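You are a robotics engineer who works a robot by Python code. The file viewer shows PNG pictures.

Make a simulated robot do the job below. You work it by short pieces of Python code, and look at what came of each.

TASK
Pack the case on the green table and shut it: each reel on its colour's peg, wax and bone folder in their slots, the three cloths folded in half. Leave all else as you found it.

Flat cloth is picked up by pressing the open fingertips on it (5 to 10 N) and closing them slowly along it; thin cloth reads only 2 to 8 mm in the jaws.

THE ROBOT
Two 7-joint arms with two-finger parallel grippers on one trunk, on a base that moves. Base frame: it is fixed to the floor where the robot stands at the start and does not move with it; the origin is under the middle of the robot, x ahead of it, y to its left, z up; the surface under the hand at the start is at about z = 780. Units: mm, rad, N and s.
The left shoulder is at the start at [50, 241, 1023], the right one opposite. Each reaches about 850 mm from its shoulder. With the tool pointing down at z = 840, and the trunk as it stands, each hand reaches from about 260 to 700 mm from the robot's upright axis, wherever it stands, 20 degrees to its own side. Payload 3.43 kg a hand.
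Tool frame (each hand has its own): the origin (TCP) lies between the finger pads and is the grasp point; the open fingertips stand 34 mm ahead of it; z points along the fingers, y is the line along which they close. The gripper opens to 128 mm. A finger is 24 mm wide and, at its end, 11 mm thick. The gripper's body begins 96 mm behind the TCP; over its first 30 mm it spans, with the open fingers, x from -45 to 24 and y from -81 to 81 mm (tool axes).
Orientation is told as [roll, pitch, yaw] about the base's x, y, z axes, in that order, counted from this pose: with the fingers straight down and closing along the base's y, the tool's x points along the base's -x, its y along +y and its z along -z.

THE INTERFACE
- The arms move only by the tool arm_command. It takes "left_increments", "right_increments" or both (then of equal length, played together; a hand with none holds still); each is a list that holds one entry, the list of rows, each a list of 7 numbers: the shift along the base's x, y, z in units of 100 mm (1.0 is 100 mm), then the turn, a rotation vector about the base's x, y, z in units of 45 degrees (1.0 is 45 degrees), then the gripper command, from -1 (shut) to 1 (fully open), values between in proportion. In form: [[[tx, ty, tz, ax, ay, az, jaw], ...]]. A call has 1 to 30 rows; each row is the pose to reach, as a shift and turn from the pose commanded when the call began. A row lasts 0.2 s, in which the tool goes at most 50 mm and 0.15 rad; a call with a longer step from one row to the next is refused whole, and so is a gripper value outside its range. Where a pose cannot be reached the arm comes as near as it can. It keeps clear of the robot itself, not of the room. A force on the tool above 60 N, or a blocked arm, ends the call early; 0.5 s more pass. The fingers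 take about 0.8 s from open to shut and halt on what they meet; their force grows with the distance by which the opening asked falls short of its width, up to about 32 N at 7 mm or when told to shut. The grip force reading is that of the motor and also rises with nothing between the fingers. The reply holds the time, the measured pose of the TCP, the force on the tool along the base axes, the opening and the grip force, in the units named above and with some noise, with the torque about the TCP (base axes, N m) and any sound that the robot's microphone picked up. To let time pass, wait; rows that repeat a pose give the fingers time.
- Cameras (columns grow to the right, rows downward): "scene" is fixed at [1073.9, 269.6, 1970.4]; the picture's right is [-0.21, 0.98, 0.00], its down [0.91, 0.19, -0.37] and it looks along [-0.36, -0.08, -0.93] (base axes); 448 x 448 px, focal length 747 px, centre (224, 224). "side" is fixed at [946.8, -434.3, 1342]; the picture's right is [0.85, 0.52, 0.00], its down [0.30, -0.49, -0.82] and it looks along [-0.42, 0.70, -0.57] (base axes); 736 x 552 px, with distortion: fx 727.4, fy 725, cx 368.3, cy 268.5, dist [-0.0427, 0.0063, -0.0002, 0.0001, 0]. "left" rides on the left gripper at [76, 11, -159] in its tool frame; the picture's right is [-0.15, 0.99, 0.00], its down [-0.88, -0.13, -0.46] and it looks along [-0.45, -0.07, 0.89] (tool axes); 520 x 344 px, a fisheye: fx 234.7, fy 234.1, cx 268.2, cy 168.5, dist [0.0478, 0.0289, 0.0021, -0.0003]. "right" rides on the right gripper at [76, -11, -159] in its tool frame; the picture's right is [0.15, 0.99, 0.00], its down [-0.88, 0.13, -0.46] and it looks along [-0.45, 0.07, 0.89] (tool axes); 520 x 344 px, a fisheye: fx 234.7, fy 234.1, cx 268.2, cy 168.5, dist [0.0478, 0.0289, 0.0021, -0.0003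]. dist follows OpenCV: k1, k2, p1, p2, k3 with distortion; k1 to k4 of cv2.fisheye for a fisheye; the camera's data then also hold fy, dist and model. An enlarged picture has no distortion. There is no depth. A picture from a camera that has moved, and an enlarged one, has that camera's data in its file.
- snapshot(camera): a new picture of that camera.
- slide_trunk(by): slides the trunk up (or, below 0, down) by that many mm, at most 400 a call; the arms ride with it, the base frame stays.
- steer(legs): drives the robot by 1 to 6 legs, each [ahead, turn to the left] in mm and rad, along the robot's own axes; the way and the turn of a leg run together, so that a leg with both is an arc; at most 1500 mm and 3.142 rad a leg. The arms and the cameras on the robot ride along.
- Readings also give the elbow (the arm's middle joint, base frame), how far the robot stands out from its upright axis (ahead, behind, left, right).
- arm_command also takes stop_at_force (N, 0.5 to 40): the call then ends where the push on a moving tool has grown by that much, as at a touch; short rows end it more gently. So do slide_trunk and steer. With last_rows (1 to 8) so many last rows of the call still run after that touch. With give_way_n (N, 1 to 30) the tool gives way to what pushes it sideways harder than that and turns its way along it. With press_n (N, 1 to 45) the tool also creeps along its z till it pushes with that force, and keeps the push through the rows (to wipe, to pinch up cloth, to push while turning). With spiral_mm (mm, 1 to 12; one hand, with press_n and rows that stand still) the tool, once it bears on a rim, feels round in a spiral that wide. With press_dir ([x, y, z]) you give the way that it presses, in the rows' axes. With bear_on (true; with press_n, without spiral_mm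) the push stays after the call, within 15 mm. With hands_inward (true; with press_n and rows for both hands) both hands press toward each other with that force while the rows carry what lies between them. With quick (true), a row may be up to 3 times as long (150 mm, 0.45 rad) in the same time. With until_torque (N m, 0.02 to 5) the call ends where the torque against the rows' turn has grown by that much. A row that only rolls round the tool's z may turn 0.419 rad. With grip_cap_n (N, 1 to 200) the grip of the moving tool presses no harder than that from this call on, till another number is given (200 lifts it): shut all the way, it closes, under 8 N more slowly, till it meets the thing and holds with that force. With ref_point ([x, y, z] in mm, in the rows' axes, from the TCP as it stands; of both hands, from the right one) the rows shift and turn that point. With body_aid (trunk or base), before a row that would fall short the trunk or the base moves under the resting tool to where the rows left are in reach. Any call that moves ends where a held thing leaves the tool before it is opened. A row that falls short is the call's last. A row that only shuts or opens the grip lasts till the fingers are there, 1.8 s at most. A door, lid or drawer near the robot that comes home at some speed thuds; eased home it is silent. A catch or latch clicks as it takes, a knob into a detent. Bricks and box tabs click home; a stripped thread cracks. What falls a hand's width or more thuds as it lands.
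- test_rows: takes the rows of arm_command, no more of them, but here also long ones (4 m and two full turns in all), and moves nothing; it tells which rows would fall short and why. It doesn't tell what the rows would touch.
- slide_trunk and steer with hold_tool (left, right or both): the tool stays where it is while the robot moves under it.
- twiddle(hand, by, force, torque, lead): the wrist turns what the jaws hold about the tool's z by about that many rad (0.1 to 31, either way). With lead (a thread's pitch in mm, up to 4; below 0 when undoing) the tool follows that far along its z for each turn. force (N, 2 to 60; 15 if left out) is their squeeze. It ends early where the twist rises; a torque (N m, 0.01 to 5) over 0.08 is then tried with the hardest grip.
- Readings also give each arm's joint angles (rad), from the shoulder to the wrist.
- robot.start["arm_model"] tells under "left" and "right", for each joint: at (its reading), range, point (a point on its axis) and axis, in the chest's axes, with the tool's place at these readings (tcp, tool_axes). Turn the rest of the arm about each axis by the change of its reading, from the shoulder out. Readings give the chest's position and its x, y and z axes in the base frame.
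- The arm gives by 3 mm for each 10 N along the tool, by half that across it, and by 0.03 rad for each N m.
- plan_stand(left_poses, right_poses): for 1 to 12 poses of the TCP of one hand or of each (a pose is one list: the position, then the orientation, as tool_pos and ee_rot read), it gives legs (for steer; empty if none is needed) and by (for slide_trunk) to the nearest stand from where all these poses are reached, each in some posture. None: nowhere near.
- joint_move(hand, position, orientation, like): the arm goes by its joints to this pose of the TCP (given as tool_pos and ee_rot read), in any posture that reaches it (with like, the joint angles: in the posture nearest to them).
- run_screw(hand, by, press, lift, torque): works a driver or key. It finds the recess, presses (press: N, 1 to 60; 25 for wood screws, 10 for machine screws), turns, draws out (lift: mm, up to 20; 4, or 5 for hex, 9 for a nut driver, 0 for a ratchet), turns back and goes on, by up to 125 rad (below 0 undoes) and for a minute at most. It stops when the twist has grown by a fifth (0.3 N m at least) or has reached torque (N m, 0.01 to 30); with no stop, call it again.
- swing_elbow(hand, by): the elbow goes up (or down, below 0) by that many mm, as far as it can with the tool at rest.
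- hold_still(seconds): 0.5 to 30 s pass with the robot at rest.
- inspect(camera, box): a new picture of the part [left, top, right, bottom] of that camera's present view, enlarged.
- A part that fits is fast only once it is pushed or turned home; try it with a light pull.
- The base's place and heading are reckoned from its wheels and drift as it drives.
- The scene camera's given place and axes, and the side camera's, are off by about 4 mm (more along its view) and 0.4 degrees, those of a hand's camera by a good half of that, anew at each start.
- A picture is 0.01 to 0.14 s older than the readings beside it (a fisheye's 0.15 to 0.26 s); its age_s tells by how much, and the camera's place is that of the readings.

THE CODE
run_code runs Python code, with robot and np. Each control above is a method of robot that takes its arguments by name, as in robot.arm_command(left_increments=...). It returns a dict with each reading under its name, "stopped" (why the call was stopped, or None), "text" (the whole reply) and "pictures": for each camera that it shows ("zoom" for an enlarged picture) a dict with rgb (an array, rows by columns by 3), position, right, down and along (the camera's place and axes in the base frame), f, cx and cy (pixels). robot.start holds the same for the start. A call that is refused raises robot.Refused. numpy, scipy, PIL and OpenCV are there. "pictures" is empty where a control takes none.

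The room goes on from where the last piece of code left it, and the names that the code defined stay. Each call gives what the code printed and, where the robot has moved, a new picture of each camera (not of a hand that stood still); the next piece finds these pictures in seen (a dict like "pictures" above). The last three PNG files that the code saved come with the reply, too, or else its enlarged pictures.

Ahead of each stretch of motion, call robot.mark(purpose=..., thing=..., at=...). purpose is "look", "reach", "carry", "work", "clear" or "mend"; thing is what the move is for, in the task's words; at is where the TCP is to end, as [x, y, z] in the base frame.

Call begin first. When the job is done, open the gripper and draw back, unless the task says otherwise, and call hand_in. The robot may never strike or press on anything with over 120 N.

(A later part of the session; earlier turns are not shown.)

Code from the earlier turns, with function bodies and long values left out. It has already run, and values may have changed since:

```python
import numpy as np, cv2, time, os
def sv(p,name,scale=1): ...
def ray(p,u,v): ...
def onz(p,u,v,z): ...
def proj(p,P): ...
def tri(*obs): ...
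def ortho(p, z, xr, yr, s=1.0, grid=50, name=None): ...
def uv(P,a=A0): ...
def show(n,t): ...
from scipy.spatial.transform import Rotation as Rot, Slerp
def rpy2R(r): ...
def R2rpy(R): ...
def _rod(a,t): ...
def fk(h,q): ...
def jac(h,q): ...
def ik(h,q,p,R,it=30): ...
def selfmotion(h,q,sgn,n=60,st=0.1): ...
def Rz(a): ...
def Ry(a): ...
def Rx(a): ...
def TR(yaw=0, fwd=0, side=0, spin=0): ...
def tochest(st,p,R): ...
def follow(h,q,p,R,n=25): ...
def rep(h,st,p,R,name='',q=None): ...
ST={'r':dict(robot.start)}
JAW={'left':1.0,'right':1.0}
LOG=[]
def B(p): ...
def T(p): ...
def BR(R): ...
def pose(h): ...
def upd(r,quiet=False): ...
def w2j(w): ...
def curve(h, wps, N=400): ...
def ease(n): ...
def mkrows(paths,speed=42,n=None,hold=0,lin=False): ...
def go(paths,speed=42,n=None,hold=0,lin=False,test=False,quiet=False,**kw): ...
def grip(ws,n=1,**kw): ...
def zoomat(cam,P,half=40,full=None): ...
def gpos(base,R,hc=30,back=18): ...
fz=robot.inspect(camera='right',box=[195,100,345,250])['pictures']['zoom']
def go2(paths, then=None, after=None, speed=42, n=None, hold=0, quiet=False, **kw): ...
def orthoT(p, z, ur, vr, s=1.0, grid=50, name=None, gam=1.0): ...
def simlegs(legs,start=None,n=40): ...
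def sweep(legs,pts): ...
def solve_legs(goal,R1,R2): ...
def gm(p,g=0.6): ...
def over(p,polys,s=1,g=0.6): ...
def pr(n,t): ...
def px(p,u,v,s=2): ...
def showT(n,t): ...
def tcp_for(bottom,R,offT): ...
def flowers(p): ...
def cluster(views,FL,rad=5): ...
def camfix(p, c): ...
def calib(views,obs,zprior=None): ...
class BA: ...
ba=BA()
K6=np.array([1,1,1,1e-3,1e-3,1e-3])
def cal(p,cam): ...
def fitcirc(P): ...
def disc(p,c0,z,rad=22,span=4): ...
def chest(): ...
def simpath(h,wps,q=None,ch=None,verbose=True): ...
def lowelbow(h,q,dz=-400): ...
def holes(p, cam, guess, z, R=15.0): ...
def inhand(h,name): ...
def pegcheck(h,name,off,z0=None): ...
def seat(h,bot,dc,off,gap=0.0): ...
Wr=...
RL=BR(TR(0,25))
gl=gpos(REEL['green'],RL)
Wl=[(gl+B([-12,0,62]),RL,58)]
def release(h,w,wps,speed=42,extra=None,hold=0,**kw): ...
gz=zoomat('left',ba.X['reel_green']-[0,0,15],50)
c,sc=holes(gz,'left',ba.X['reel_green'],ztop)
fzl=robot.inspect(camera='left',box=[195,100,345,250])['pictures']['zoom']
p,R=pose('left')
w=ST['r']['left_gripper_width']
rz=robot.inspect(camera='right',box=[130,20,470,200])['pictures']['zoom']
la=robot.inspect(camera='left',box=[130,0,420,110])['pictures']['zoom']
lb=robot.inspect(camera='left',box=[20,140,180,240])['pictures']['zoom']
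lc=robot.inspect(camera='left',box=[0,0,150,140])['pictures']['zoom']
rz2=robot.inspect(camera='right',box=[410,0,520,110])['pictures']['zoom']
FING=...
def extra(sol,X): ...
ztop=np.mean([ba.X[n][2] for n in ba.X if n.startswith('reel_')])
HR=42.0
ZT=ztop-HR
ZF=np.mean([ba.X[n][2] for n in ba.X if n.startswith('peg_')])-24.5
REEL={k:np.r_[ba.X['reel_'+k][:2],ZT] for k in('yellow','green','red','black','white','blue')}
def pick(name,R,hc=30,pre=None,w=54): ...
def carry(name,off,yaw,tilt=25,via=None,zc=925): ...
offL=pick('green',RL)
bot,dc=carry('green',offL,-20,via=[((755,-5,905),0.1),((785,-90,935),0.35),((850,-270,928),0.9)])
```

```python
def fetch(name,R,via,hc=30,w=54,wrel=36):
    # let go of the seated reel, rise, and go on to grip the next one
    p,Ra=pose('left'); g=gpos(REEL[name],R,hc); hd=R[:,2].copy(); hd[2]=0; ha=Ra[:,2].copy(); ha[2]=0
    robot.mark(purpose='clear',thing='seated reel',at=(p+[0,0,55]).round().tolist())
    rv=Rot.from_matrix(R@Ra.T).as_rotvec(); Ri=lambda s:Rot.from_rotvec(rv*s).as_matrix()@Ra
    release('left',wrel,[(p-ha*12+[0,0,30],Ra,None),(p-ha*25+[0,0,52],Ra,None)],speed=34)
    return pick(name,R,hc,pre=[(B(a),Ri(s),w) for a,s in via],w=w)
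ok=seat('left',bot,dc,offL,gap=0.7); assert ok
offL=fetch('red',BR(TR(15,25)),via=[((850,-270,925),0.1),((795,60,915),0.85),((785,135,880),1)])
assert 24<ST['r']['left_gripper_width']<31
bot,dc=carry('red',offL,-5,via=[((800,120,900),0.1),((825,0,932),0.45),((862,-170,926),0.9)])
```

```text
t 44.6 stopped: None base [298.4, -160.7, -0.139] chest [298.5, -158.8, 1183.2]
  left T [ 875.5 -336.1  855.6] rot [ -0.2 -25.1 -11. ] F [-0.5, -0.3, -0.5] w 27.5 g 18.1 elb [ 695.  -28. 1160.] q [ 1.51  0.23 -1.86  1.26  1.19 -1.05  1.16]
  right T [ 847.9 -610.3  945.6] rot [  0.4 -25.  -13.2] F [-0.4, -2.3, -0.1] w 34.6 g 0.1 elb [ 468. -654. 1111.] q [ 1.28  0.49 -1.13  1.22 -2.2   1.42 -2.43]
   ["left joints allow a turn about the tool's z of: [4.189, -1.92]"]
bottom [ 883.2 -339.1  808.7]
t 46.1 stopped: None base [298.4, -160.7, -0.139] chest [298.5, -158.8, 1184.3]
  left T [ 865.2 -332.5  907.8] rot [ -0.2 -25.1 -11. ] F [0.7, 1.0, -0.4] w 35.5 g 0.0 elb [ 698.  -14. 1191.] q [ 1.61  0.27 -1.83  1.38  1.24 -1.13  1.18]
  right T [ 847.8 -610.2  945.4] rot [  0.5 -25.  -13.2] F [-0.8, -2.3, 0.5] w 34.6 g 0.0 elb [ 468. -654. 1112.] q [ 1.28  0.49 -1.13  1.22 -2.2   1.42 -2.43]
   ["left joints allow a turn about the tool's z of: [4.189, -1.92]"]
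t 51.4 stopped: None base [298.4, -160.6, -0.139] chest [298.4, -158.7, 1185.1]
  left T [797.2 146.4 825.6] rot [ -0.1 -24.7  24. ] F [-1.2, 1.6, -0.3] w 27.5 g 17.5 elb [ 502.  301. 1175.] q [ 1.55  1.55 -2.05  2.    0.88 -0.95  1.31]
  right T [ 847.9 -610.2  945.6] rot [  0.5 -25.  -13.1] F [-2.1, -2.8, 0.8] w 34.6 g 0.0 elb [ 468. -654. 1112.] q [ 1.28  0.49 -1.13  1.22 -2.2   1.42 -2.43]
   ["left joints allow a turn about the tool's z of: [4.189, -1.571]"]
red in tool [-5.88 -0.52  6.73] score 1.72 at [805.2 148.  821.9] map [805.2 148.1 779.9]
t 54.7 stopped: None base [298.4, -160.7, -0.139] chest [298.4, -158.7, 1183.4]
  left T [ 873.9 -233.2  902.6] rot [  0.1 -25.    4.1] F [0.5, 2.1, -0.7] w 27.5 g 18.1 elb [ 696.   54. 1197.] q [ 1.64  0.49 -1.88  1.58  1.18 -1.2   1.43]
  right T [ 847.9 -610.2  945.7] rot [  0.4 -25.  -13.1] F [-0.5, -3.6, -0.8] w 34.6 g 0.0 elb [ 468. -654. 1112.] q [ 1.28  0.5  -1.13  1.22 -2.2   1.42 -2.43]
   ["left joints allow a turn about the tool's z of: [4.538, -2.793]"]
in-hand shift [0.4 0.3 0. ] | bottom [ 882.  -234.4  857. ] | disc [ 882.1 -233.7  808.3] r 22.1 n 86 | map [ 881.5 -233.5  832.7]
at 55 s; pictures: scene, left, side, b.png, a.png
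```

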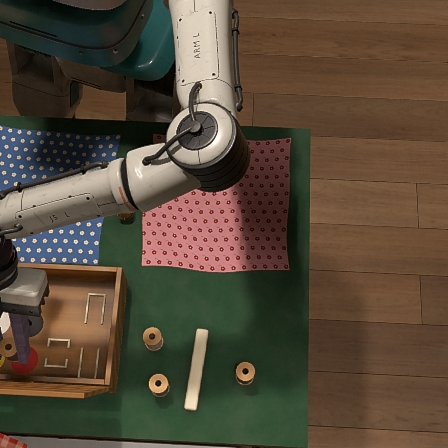

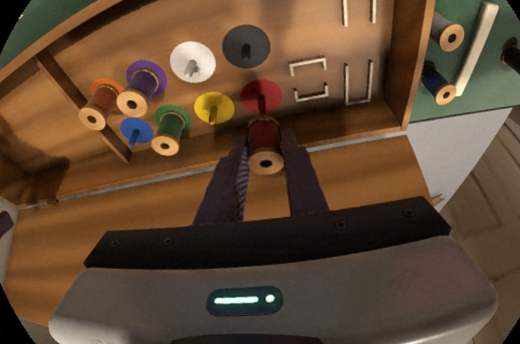

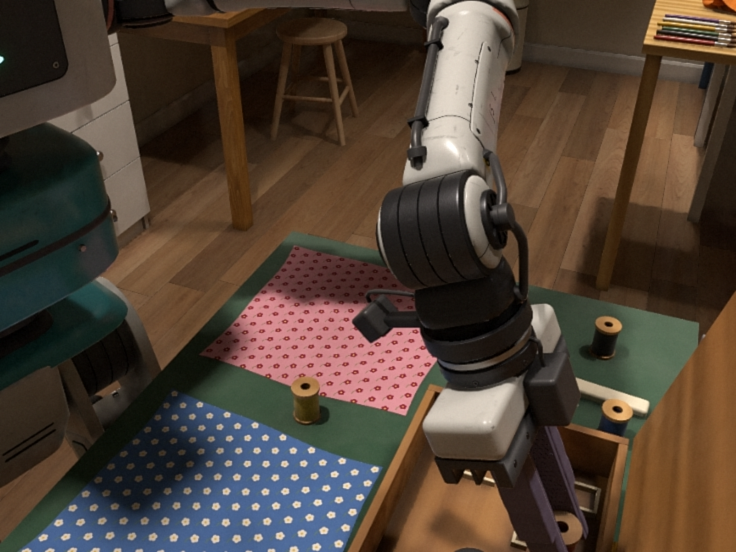

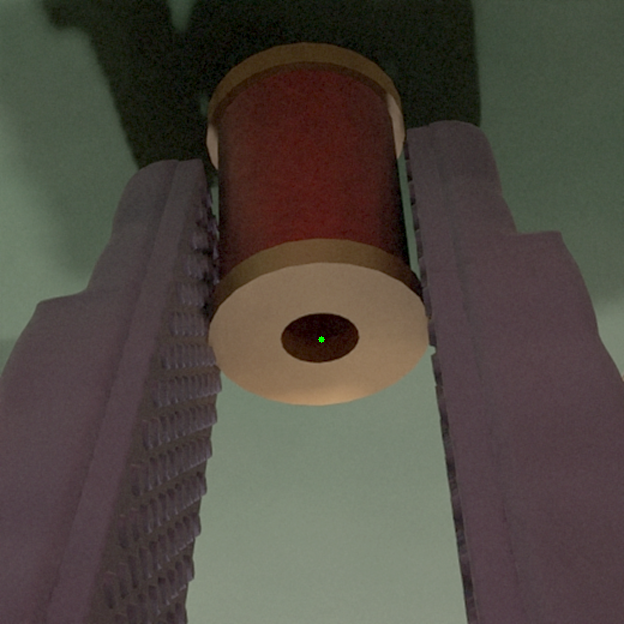

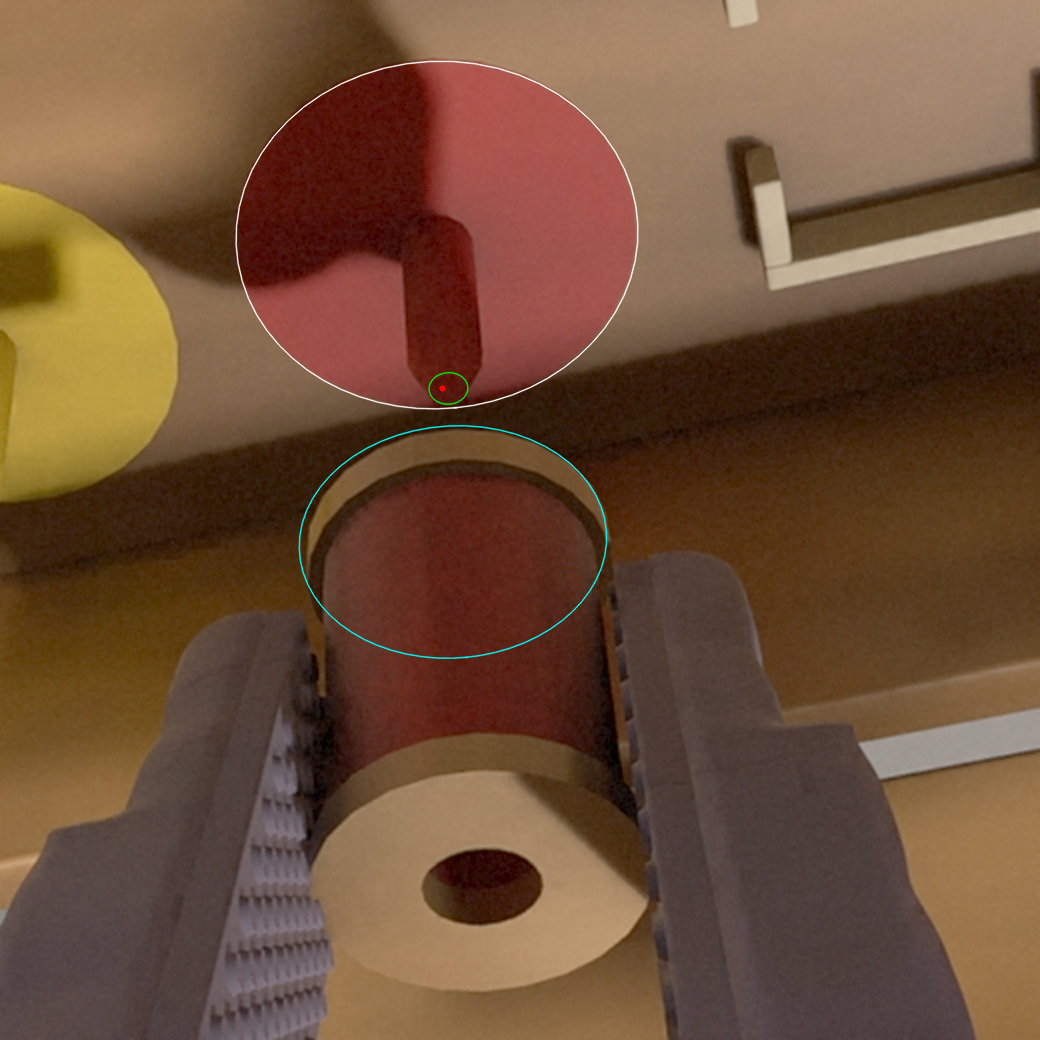

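```python
s1=robot.inspect(camera='left',box=[275,0,405,120])['pictures']['zoom']
s2=robot.inspect(camera='left',box=[400,0,520,120])['pictures']['zoom']
s3=robot.inspect(camera='left',box=[70,20,260,170])['pictures']['zoom']
def aim(name,bot,dc): 
    t=(np.array(dc)+ba.X['peg_'+name][:2])/2; return bot[:2]+(t-bot[:2])*0.7
ok=seat('left',bot,aim('red',bot,dc),offL,gap=0.7); assert ok
offL=fetch('black',BR(TR(10,25)),via=[((858,-170,922),0.1),((858,40,912),0.85),((862,105,880),1)])
assert 24<ST['r']['left_gripper_width']<31
bot,dc=carry('black',offL,-5,via=[((868,95,900),0.1),((845,-10,932),0.45),((820,-170,926),0.9)])
```

```text
t 57.0 stopped: None base [298.4, -160.6, -0.139] chest [298.5, -158.8, 1180.9]
  left T [ 874.  -232.   854.2] rot [  0.1 -25.    4.1] F [0.7, 2.0, -1.1] w 27.5 g 17.6 elb [ 697.   47. 1174.] q [ 1.57  0.47 -1.93  1.54  1.12 -1.12  1.46]
  right T [ 847.9 -610.3  945.8] rot [  0.5 -25.  -13.1] F [0.2, -3.6, -1.5] w 34.6 g 0.1 elb [ 469. -654. 1110.] q [ 1.29  0.5  -1.13  1.22 -2.2   1.42 -2.43]
   ["left joints allow a turn about the tool's z of: [4.538, -2.793]"]
bottom [ 882.1 -233.2  808.6]
t 58.3 stopped: None base [298.4, -160.7, -0.139] chest [298.4, -158.7, 1180.9]
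  left T [ 863.2 -230.8  907. ] rot [  0.1 -25.    4.1] F [-0.5, 1.3, -0.7] w 36.5 g 0.1 elb [ 695.   60. 1199.] q [ 1.66  0.51 -1.88  1.63  1.18 -1.22  1.45]
  right T [ 847.8 -610.2  945.5] rot [  0.5 -25.  -13.2] F [0.4, -3.4, -1.2] w 34.6 g 0.2 elb [ 469. -654. 1110.] q [ 1.29  0.5  -1.13  1.22 -2.2   1.42 -2.43]
   ["left joints allow a turn about the tool's z of: [4.538, -2.793]"]
t 62.8 stopped: None base [298.4, -160.7, -0.139] chest [298.4, -158.8, 1183.9]
  left T [876.  113.4 826.3] rot [  0.  -24.8  18.7] F [-0.6, 1.1, -0.7] w 26.6 g 17.5 elb [ 569.  265. 1177.] q [ 1.6   1.3  -2.07  1.74  1.05 -0.88  1.17]
  right T [ 847.9 -610.3  945.6] rot [  0.5 -25.  -13.2] F [2.1, -2.3, -1.7] w 34.6 g 0.1 elb [ 468. -654. 1112.] q [ 1.28  0.5  -1.13  1.22 -2.2   1.42 -2.42]
   ["left joints allow a turn about the tool's z of: [4.189, -1.745]"]
black in tool [-5.7  -0.44  7.43] score 2.02 at [884.3 114.3 821.9] map [883.9 114.4 779.9]
t 65.9 stopped: None base [298.4, -160.6, -0.139] chest [298.5, -158.7, 1180.7]
  left T [ 815.1 -233.7  902.1] rot [  0.1 -25.4   4.2] F [-0.6, 1.0, -0.9] w 26.6 g 17.5 elb [ 694.   62. 1201.] q [ 1.67  0.52 -1.9   1.81  1.12 -1.28  1.62]
  right T [ 847.9 -610.2  945.6] rot [  0.4 -25.  -13.1] F [0.4, -2.0, -2.0] w 34.6 g 0.0 elb [ 469. -654. 1110.] q [ 1.29  0.5  -1.13  1.22 -2.2   1.42 -2.43]
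   ["left joints allow a turn about the tool's z of: [4.712, -2.618]"]
in-hand shift [-2.1  0.6  0. ] | bottom [ 823.3 -234.8  855.8] | disc [ 823.9 -234.9  808.3] r 21.7 n 82 | map [ 823.3 -233.6  832.5]
at 66 s; pictures: scene, left, side, b.png, a.png
```

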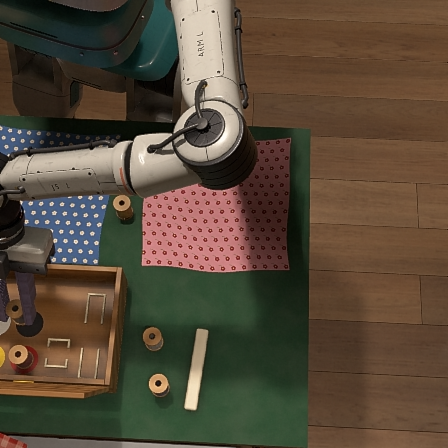

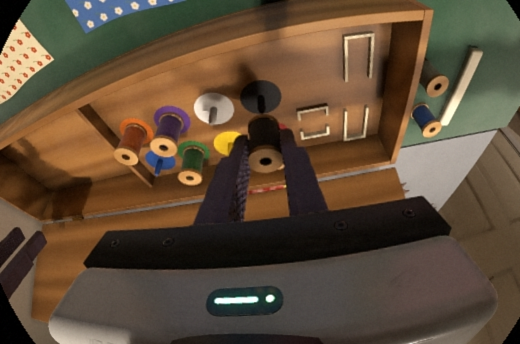

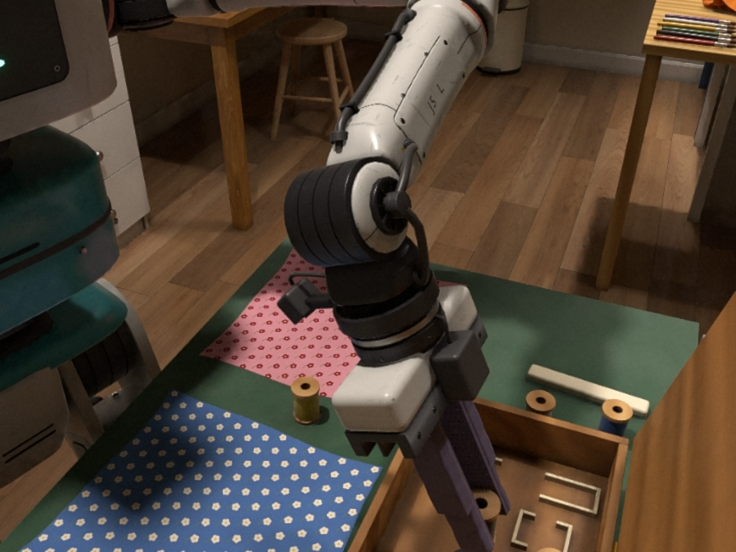

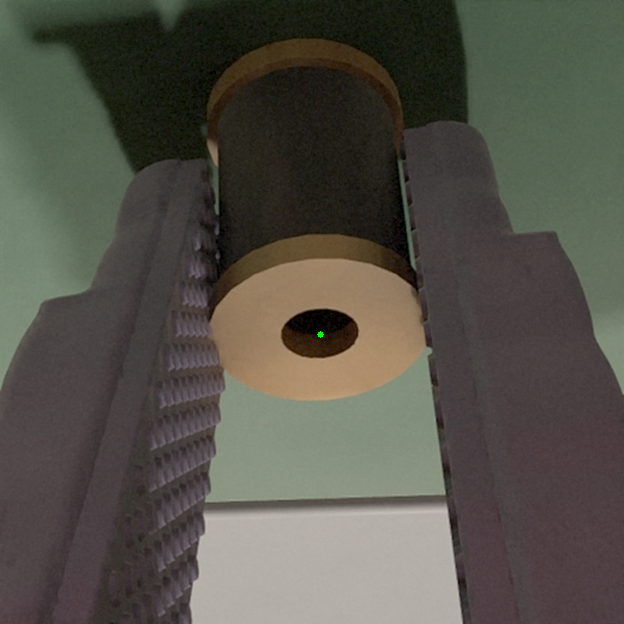

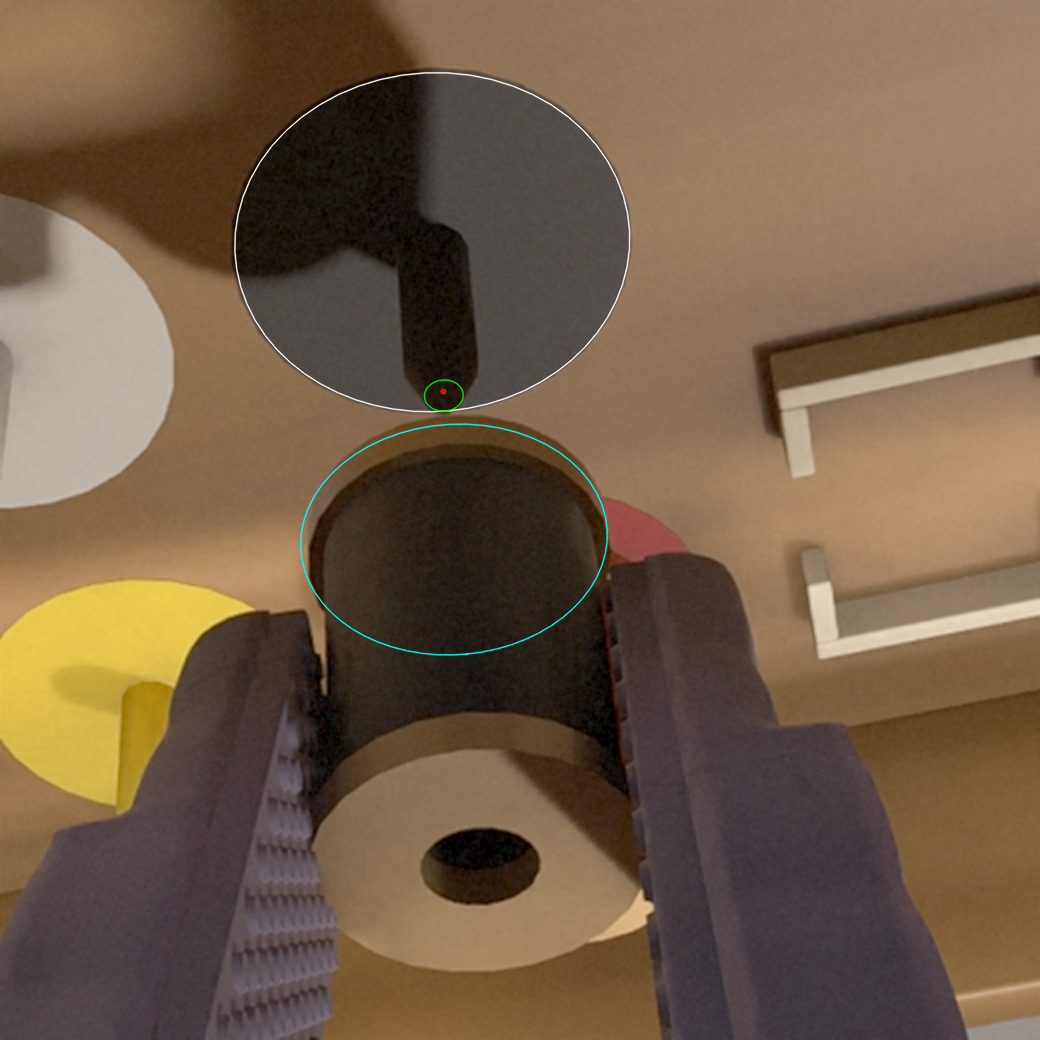

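```python
s4=robot.inspect(camera='left',box=[285,20,405,150])['pictures']['zoom']
s5=robot.inspect(camera='left',box=[400,20,520,150])['pictures']['zoom']
p,R=pose('left'); offL=offL+R.T@B([-1.0,0.5,-0.7]); bot=p+R@offL-[0,0,HR]
ok=seat('left',bot,dc,offL,gap=0.7); assert ok
offL=fetch('white',BR(TR(0,25)),via=[((806,-170,915),0.2),((812,-75,912),0.8),((820,-38,885),1)],w=48)
assert 24<ST['r']['left_gripper_width']<31
bot,dc=carry('white',offL,-12,via=[((824,-38,895),0.1),((820,-95,930),0.4),((815,-225,924),0.9)])
```

```text
t 68.1 stopped: None base [298.4, -160.7, -0.139] chest [298.5, -158.8, 1183.0]
  left T [ 816.4 -234.1  856.6] rot [  0.1 -25.5   4.1] F [-0.1, 0.5, -0.6] w 26.6 g 17.9 elb [ 696.   54. 1178.] q [ 1.58  0.49 -1.94  1.76  1.03 -1.21  1.66]
  right T [ 847.8 -610.2  945.3] rot [  0.4 -25.  -13.2] F [0.4, -2.0, -0.9] w 34.6 g 0.1 elb [ 468. -654. 1111.] q [ 1.28  0.5  -1.13  1.22 -2.2   1.42 -2.43]
   ["left joints allow a turn about the tool's z of: [4.887, -2.618]"]
bottom [ 823.7 -234.7  809.6]
t 69.7 stopped: None base [298.4, -160.7, -0.139] chest [298.5, -158.7, 1182.7]
  left T [ 805.9 -232.7  908.1] rot [  0.1 -25.5   4.1] F [-0.1, 1.5, -0.9] w 36.5 g 0.1 elb [ 693.   63. 1206.] q [ 1.68  0.52 -1.9   1.85  1.12 -1.29  1.65]
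  right T [ 847.9 -610.2  945.5] rot [  0.4 -25.  -13.2] F [0.3, -2.4, -1.4] w 34.6 g 0.0 elb [ 468. -654. 1111.] q [ 1.28  0.5  -1.13  1.22 -2.2   1.42 -2.43]
   ["left joints allow a turn about the tool's z of: [4.712, -2.618]"]
t 73.0 stopped: None base [298.4, -160.6, -0.139] chest [298.4, -158.7, 1184.6]
  left T [829.1 -34.7 826.5] rot [  0.1 -24.9   9.2] F [0.1, 0.6, 0.3] w 26.6 g 18.0 elb [ 625.  213. 1173.] q [ 1.56  1.06 -2.04  1.96  0.88 -1.04  1.48]
  right T [ 847.9 -610.2  945.6] rot [  0.5 -25.  -13.1] F [-0.6, -2.6, -1.6] w 34.6 g 0.0 elb [ 468. -654. 1112.] q [ 1.28  0.5  -1.13  1.22 -2.2   1.42 -2.42]
   ["left joints allow a turn about the tool's z of: [4.712, -1.571]"]
white in tool [-5.37 -0.18  7.52] score 1.28 at [837.1 -34.9 821.9] map [836.5 -34.5 779.9]
t 75.6 stopped: None base [298.4, -160.6, -0.139] chest [298.5, -158.7, 1183.1]
  left T [ 815.8 -285.   903. ] rot [ -0.1 -24.9  -3.2] F [0.2, 0.9, -1.8] w 26.6 g 17.2 elb [ 699.   25. 1200.] q [ 1.65  0.4  -1.88  1.69  1.16 -1.23  1.5 ]
  right T [ 847.9 -610.1  945.6] rot [  0.4 -25.  -13.1] F [0.0, -2.1, -1.5] w 34.6 g 0.1 elb [ 468. -654. 1111.] q [ 1.28  0.49 -1.13  1.22 -2.2   1.42 -2.43]
   ["left joints allow a turn about the tool's z of: [4.538, -2.618]"]
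in-hand shift [-0.2  0.3  0. ] | bottom [ 823.6 -286.9  856.4] | disc [ 824.2 -287.   808.3] r 22.1 n 85 | map [ 823.5 -286.9  832.7]
at 76 s; pictures: scene, left, side, b.png, a.png
```

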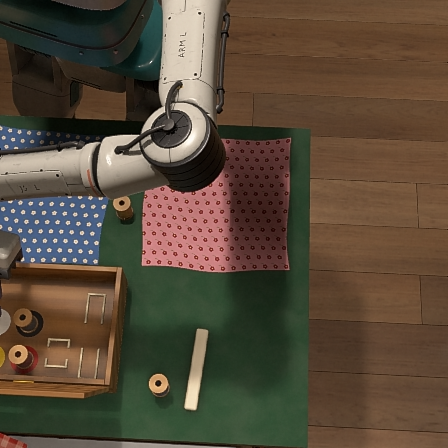

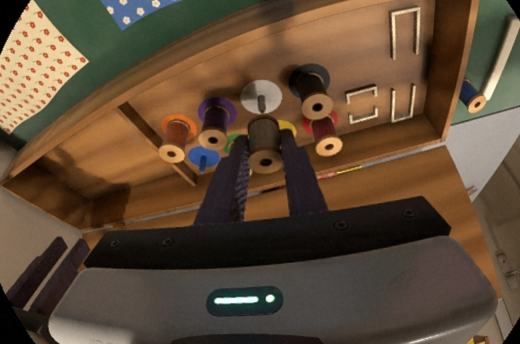

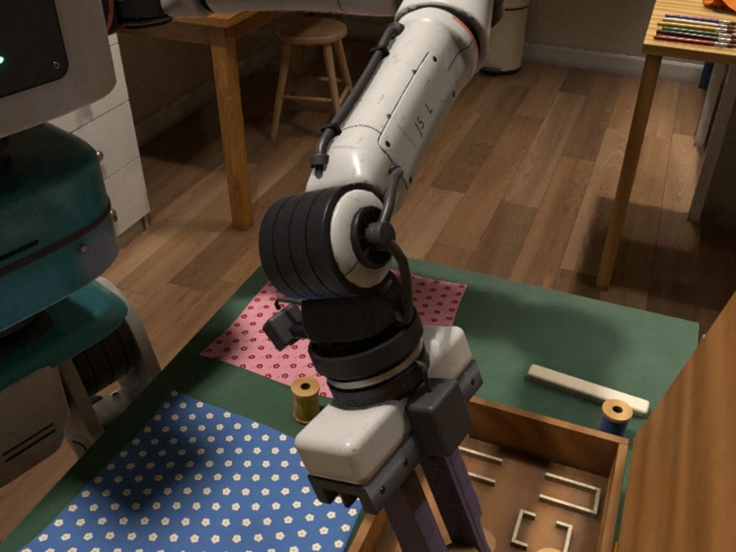

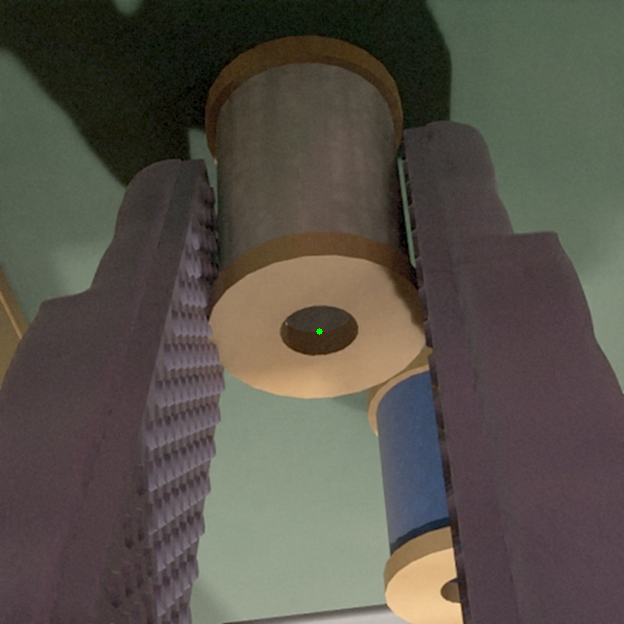

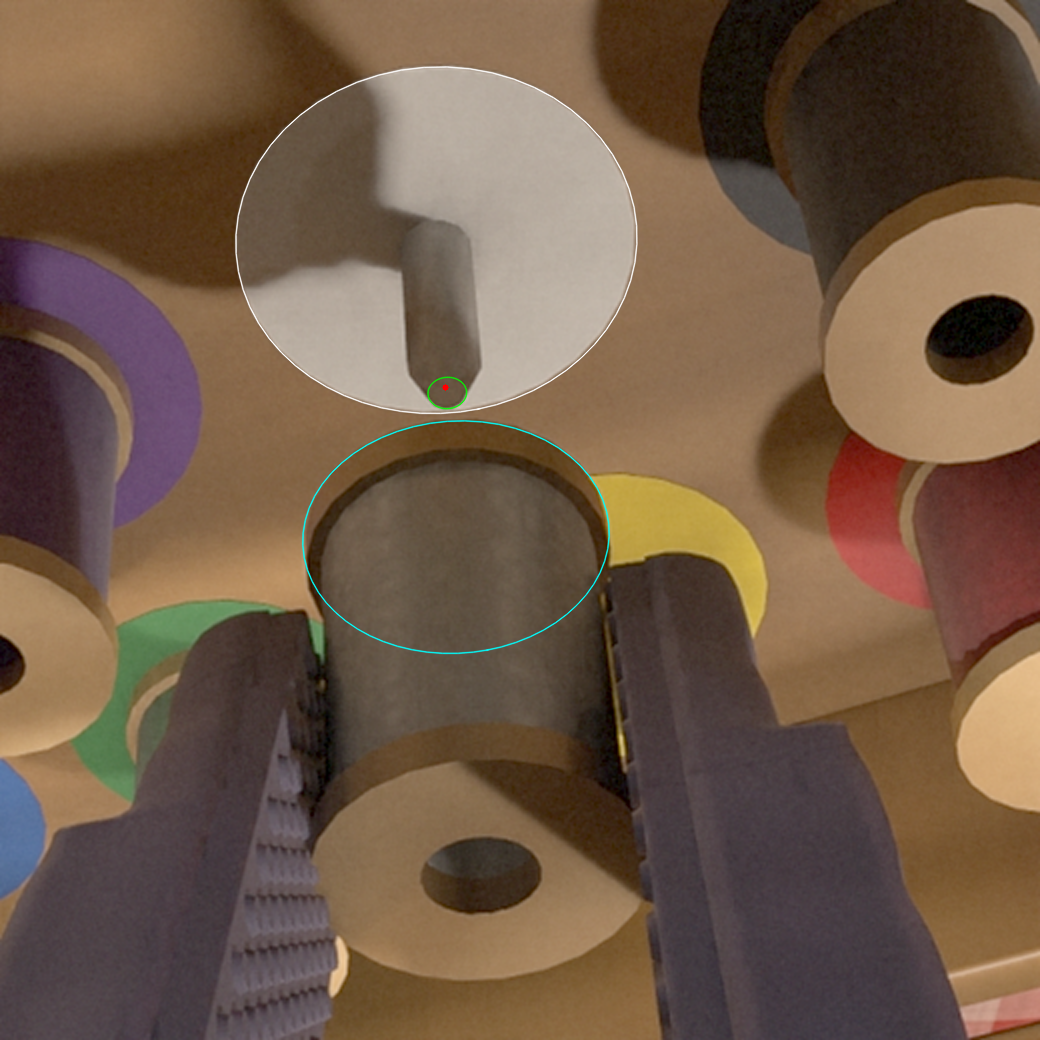

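```python
ok=seat('left',bot,aim('white',bot,dc),offL,gap=0.7); assert ok
offL=fetch('blue',BR(TR(0,25)),via=[((815,-220,916),0.15),((862,-70,912),0.8),((888,-22,885),1)],w=50,hc=34,wrel=35)
assert 24<ST['r']['left_gripper_width']<31
bot,dc=carry('blue',offL,-22,via=[((890,-22,898),0.05),((868,-90,934),0.25),((862,-320,930),0.9)])
```

```text
t 77.9 stopped: None base [298.4, -160.7, -0.139] chest [298.5, -158.7, 1182.4]
  left T [ 815.6 -284.8  855. ] rot [  0.  -25.   -3.2] F [0.5, 0.7, 0.5] w 26.6 g 17.7 elb [ 699.   17. 1175.] q [ 1.57  0.37 -1.93  1.64  1.08 -1.16  1.54]
  right T [ 847.9 -610.3  945.6] rot [  0.4 -25.  -13.1] F [-0.3, -2.1, -1.4] w 34.6 g 0.1 elb [ 468. -654. 1111.] q [ 1.28  0.5  -1.13  1.22 -2.2   1.42 -2.43]
   ["left joints allow a turn about the tool's z of: [4.712, -2.618]"]
bottom [ 823.4 -286.7  808.5]
t 79.2 stopped: None base [298.5, -160.7, -0.139] chest [298.4, -158.6, 1179.1]
  left T [ 805.6 -282.5  908. ] rot [ -0.1 -25.   -3.2] F [0.2, 1.3, -0.2] w 34.6 g 0.0 elb [ 698.   27. 1207.] q [ 1.69  0.4  -1.89  1.74  1.18 -1.23  1.53]
  right T [ 847.9 -610.1  946.3] rot [  0.5 -25.1 -13.1] F [-1.4, -3.0, -0.7] w 34.6 g 0.0 elb [ 469. -654. 1109.] q [ 1.29  0.5  -1.13  1.22 -2.2   1.43 -2.43]
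   ["left joints allow a turn about the tool's z of: [4.538, -1.571]"]
t 83.5 stopped: None base [298.4, -160.7, -0.139] chest [298.4, -158.8, 1177.8]
  left T [901.6 -18.5 829.9] rot [ -0.1 -24.7   9.2] F [0.4, 0.5, -0.7] w 26.6 g 19.0 elb [ 639.  197. 1176.] q [ 1.61  0.99 -2.06  1.68  1.09 -0.92  1.24]
  right T [ 847.8 -610.2  945.6] rot [  0.5 -25.  -13.2] F [-2.1, -3.2, -0.5] w 34.6 g 0.1 elb [ 469. -654. 1108.] q [ 1.29  0.5  -1.13  1.22 -2.19  1.43 -2.43]
   ["left joints allow a turn about the tool's z of: [4.363, -1.92]"]
blue in tool [-4.21 -0.29 10.69] score 1.88 at [909.9 -18.7 821.9] map [909.2 -18.4 779.9]
t 86.8 stopped: None base [298.4, -160.6, -0.139] chest [298.4, -158.7, 1179.3]
  left T [ 874.  -389.6  906.8] rot [ -0.1 -25.  -13.1] F [-0.6, 1.6, 0.0] w 26.6 g 19.1 elb [ 687.  -73. 1183.] q [ 1.6   0.08 -1.83  1.11  1.33 -1.11  1.06]
  right T [ 847.9 -610.1  945.7] rot [  0.4 -25.  -13.1] F [-1.8, -2.5, -1.4] w 34.6 g 0.1 elb [ 469. -654. 1109.] q [ 1.29  0.49 -1.13  1.22 -2.2   1.43 -2.43]
   ["left joints allow a turn about the tool's z of: [4.014, -1.92]"]
in-hand shift [0.2 0.6 0. ] | bottom [ 881.6 -393.   856.9] | disc [ 882.6 -392.8  808.3] r 22.0 n 90 | map [ 881.7 -392.7  832.9]
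at 87 s; pictures: scene, left, side, b.png, a.png
```

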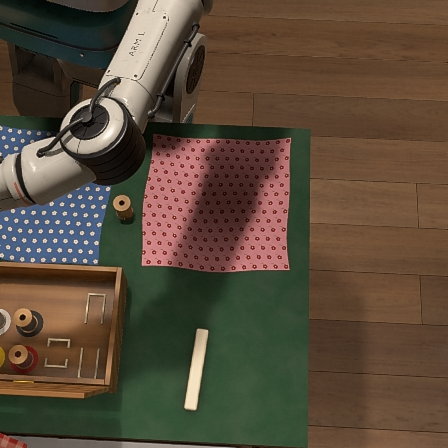

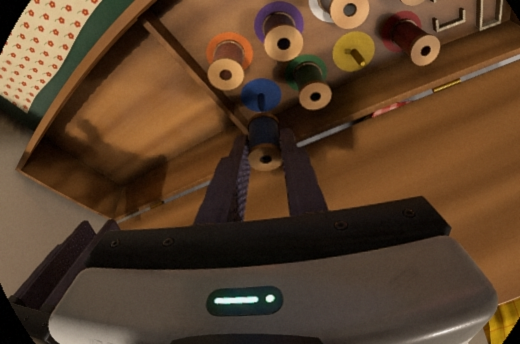

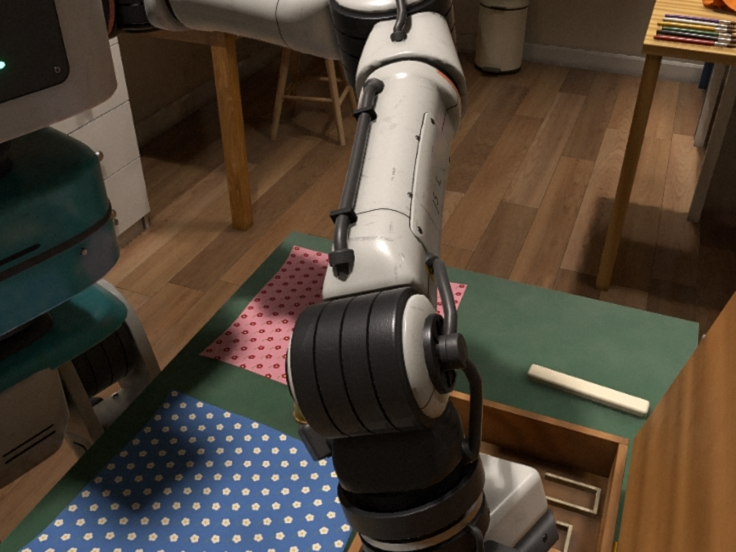

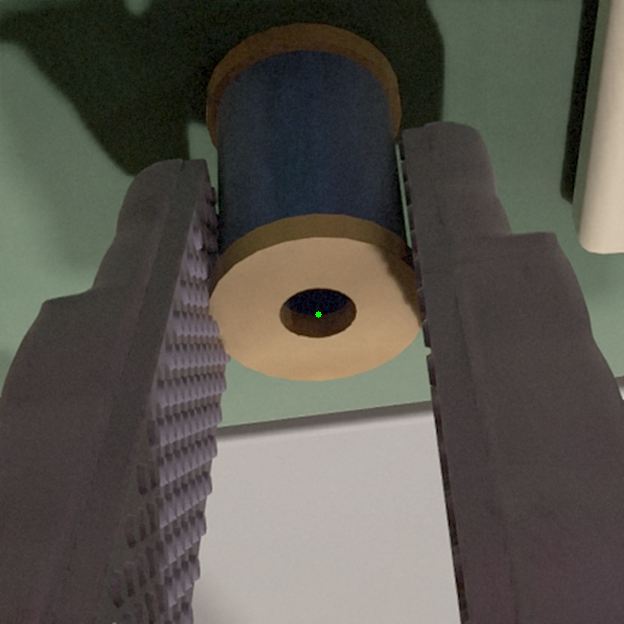

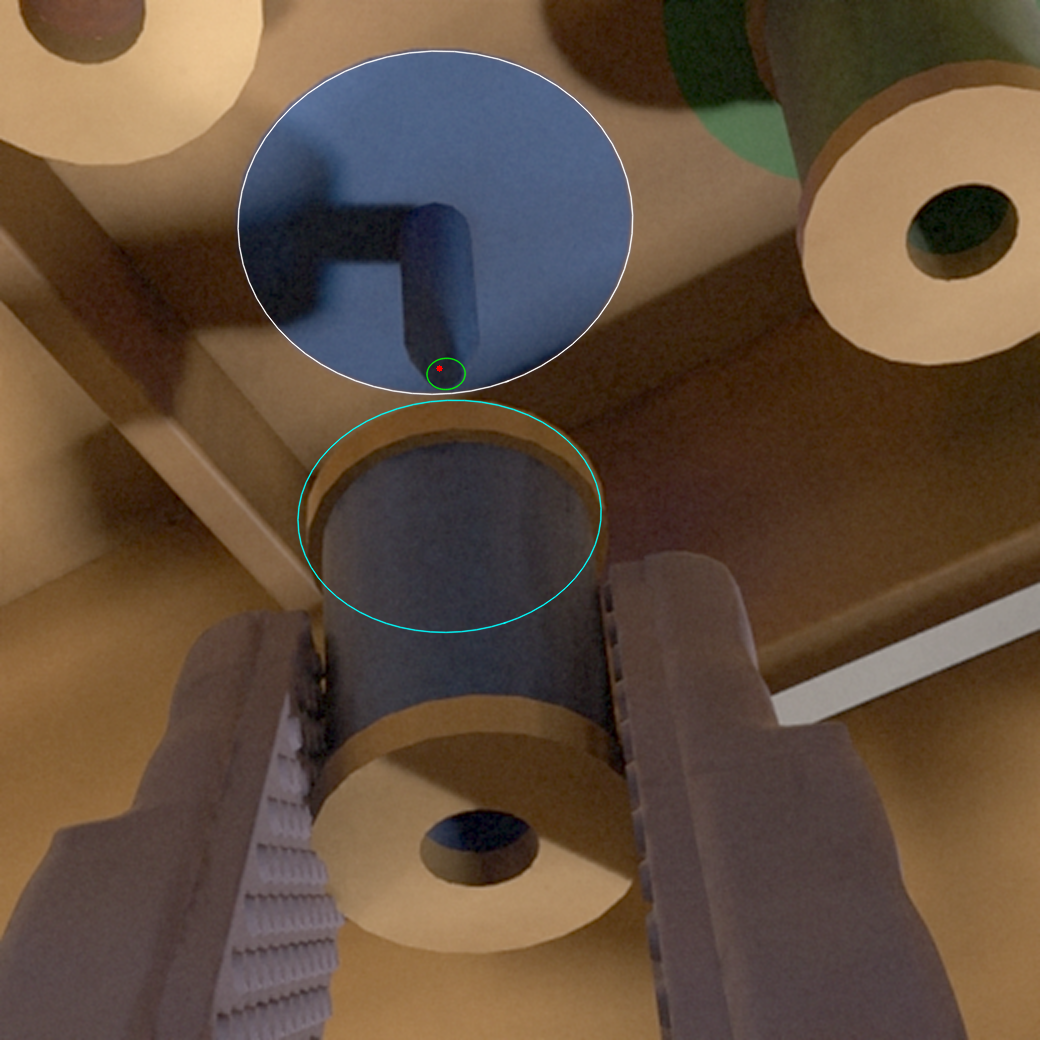

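```python
ok=seat('left',bot,aim('blue',bot,dc),offL,gap=0.7); assert ok
p,R=pose('left'); Ry_=BR(TR(-35,10)); g=gpos(REEL['yellow'],Ry_)
W=[(p+[0,0,55],R,None),(B([740,-250,915]),BR(TR(-28,16)),None),(B([625,-118,885]),Ry_,None),(g,Ry_,None)]
q=simpath('left',W); go({'left':W},test=True)
Rq=BR(TR(-10,10)); t=gpos(np.r_[ba.X['peg_yellow'][:2],ZF],Rq)
simpath('left',[(B([640,-120,900]),Ry_),(t+[0,0,70],Rq),(t,Rq)],q);
```

```text
t 89.2 stopped: None base [298.4, -160.6, -0.139] chest [297.9, -158.6, 1182.7]
  left T [ 874.7 -389.3  862. ] rot [ -0.1 -25.  -13.1] F [0.1, 2.0, 4.6] w 26.6 g 19.1 elb [ 684.  -81. 1160.] q [ 1.52  0.05 -1.88  1.06  1.28 -1.03  1.07]
  right T [ 847.5 -610.   945.6] rot [  0.4 -25.1 -13.2] F [-1.8, -2.0, -1.9] w 34.6 g 0.0 elb [ 468. -654. 1111.] q [ 1.28  0.5  -1.13  1.22 -2.2   1.42 -2.43]
   ["left joints allow a turn about the tool's z of: [4.014, -2.443]"]
bottom [ 882.3 -392.7  812.1]
   left [ 875. -389.  917.] q [ 1.61  0.08 -1.83  1.11  1.34 -1.11  1.05] elbow [ 687.  -73. 1190.] minv -80 err 0.0
   left [ 740. -250.  915.] q [ 1.72  0.55 -1.88  1.94  1.34 -1.21  1.26] elbow [ 691.   71. 1218.] minv -60 err 0.0
   left [ 625. -118.  885.] q [ 1.73  0.96 -2.04  2.47  1.19 -1.23  1.26] elbow [ 643.  189. 1204.] minv 80 err 0.0
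   left [ 609. -104.  828.] q [ 1.57  0.96 -2.15  2.46  0.92 -1.17  1.33] elbow [ 642.  190. 1172.] minv 189 err 0.0
14 rows: every row is in reach
   left [ 640. -120.  900.] q [ 1.77  0.97 -2.01  2.43  1.27 -1.24  1.2 ] elbow [ 640.  191. 1213.] minv 191 err 0.0
   left [ 879. -286.  926.] q [ 1.67  0.26 -1.84  1.13  1.61 -1.3   1.  ] elbow [ 696.  -18. 1207.] minv -18 err 0.0
   left [ 879. -286.  856.] q [ 1.55  0.23 -1.88  1.07  1.56 -1.19  1.  ] elbow [ 696.  -27. 1171.] minv -27 err 0.0
at 89 s; pictures: scene, left, side
```

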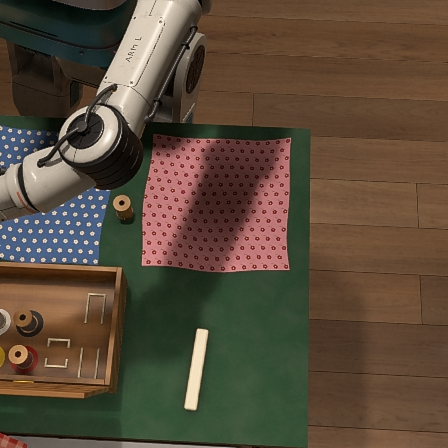

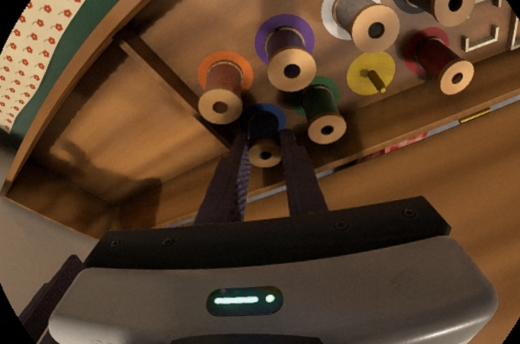

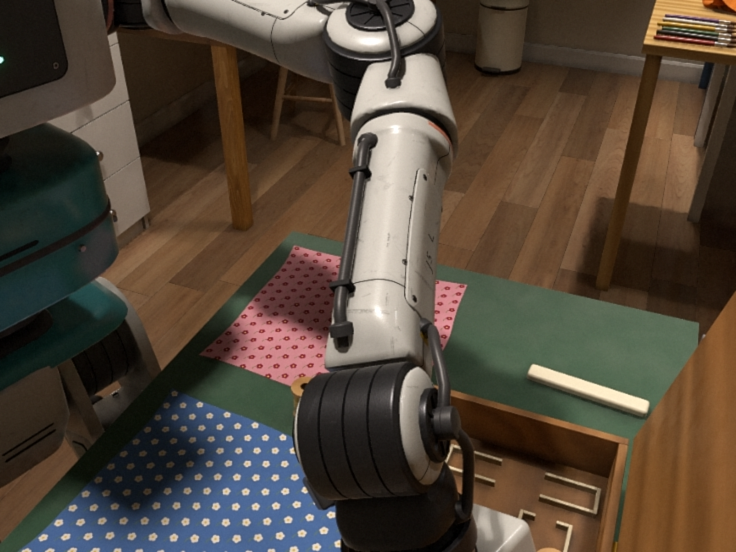

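```python
z=robot.inspect(camera='left',box=[205,85,315,195])['pictures']['zoom']; q=cal(z,'left'); p,R=pose('left'); b=p+R@offL-[0,0,HR]
t=np.linspace(0,6.3,60); ring=lambda c,r:np.c_[c[0]+r*np.cos(t),c[1]+r*np.sin(t),c[2]+0*t]
sv(over(q,[(ring([*ba.X['peg_blue'][:2],ZF],22),(255,255,255)),(ring(b,14.6),(0,255,255)),(ring(b+[0,0,HR],5.2),(0,255,0))],2,0.5),'a.png')
z=robot.inspect(camera='right',box=[410,10,520,120])['pictures']['zoom']; sv(gm(z,0.6),'b.png',2)
print(ST['r']['left_moment'])
```

```text
[-0.44, 0.19, -0.09]
at 89 s; pictures: a.png, b.png
```

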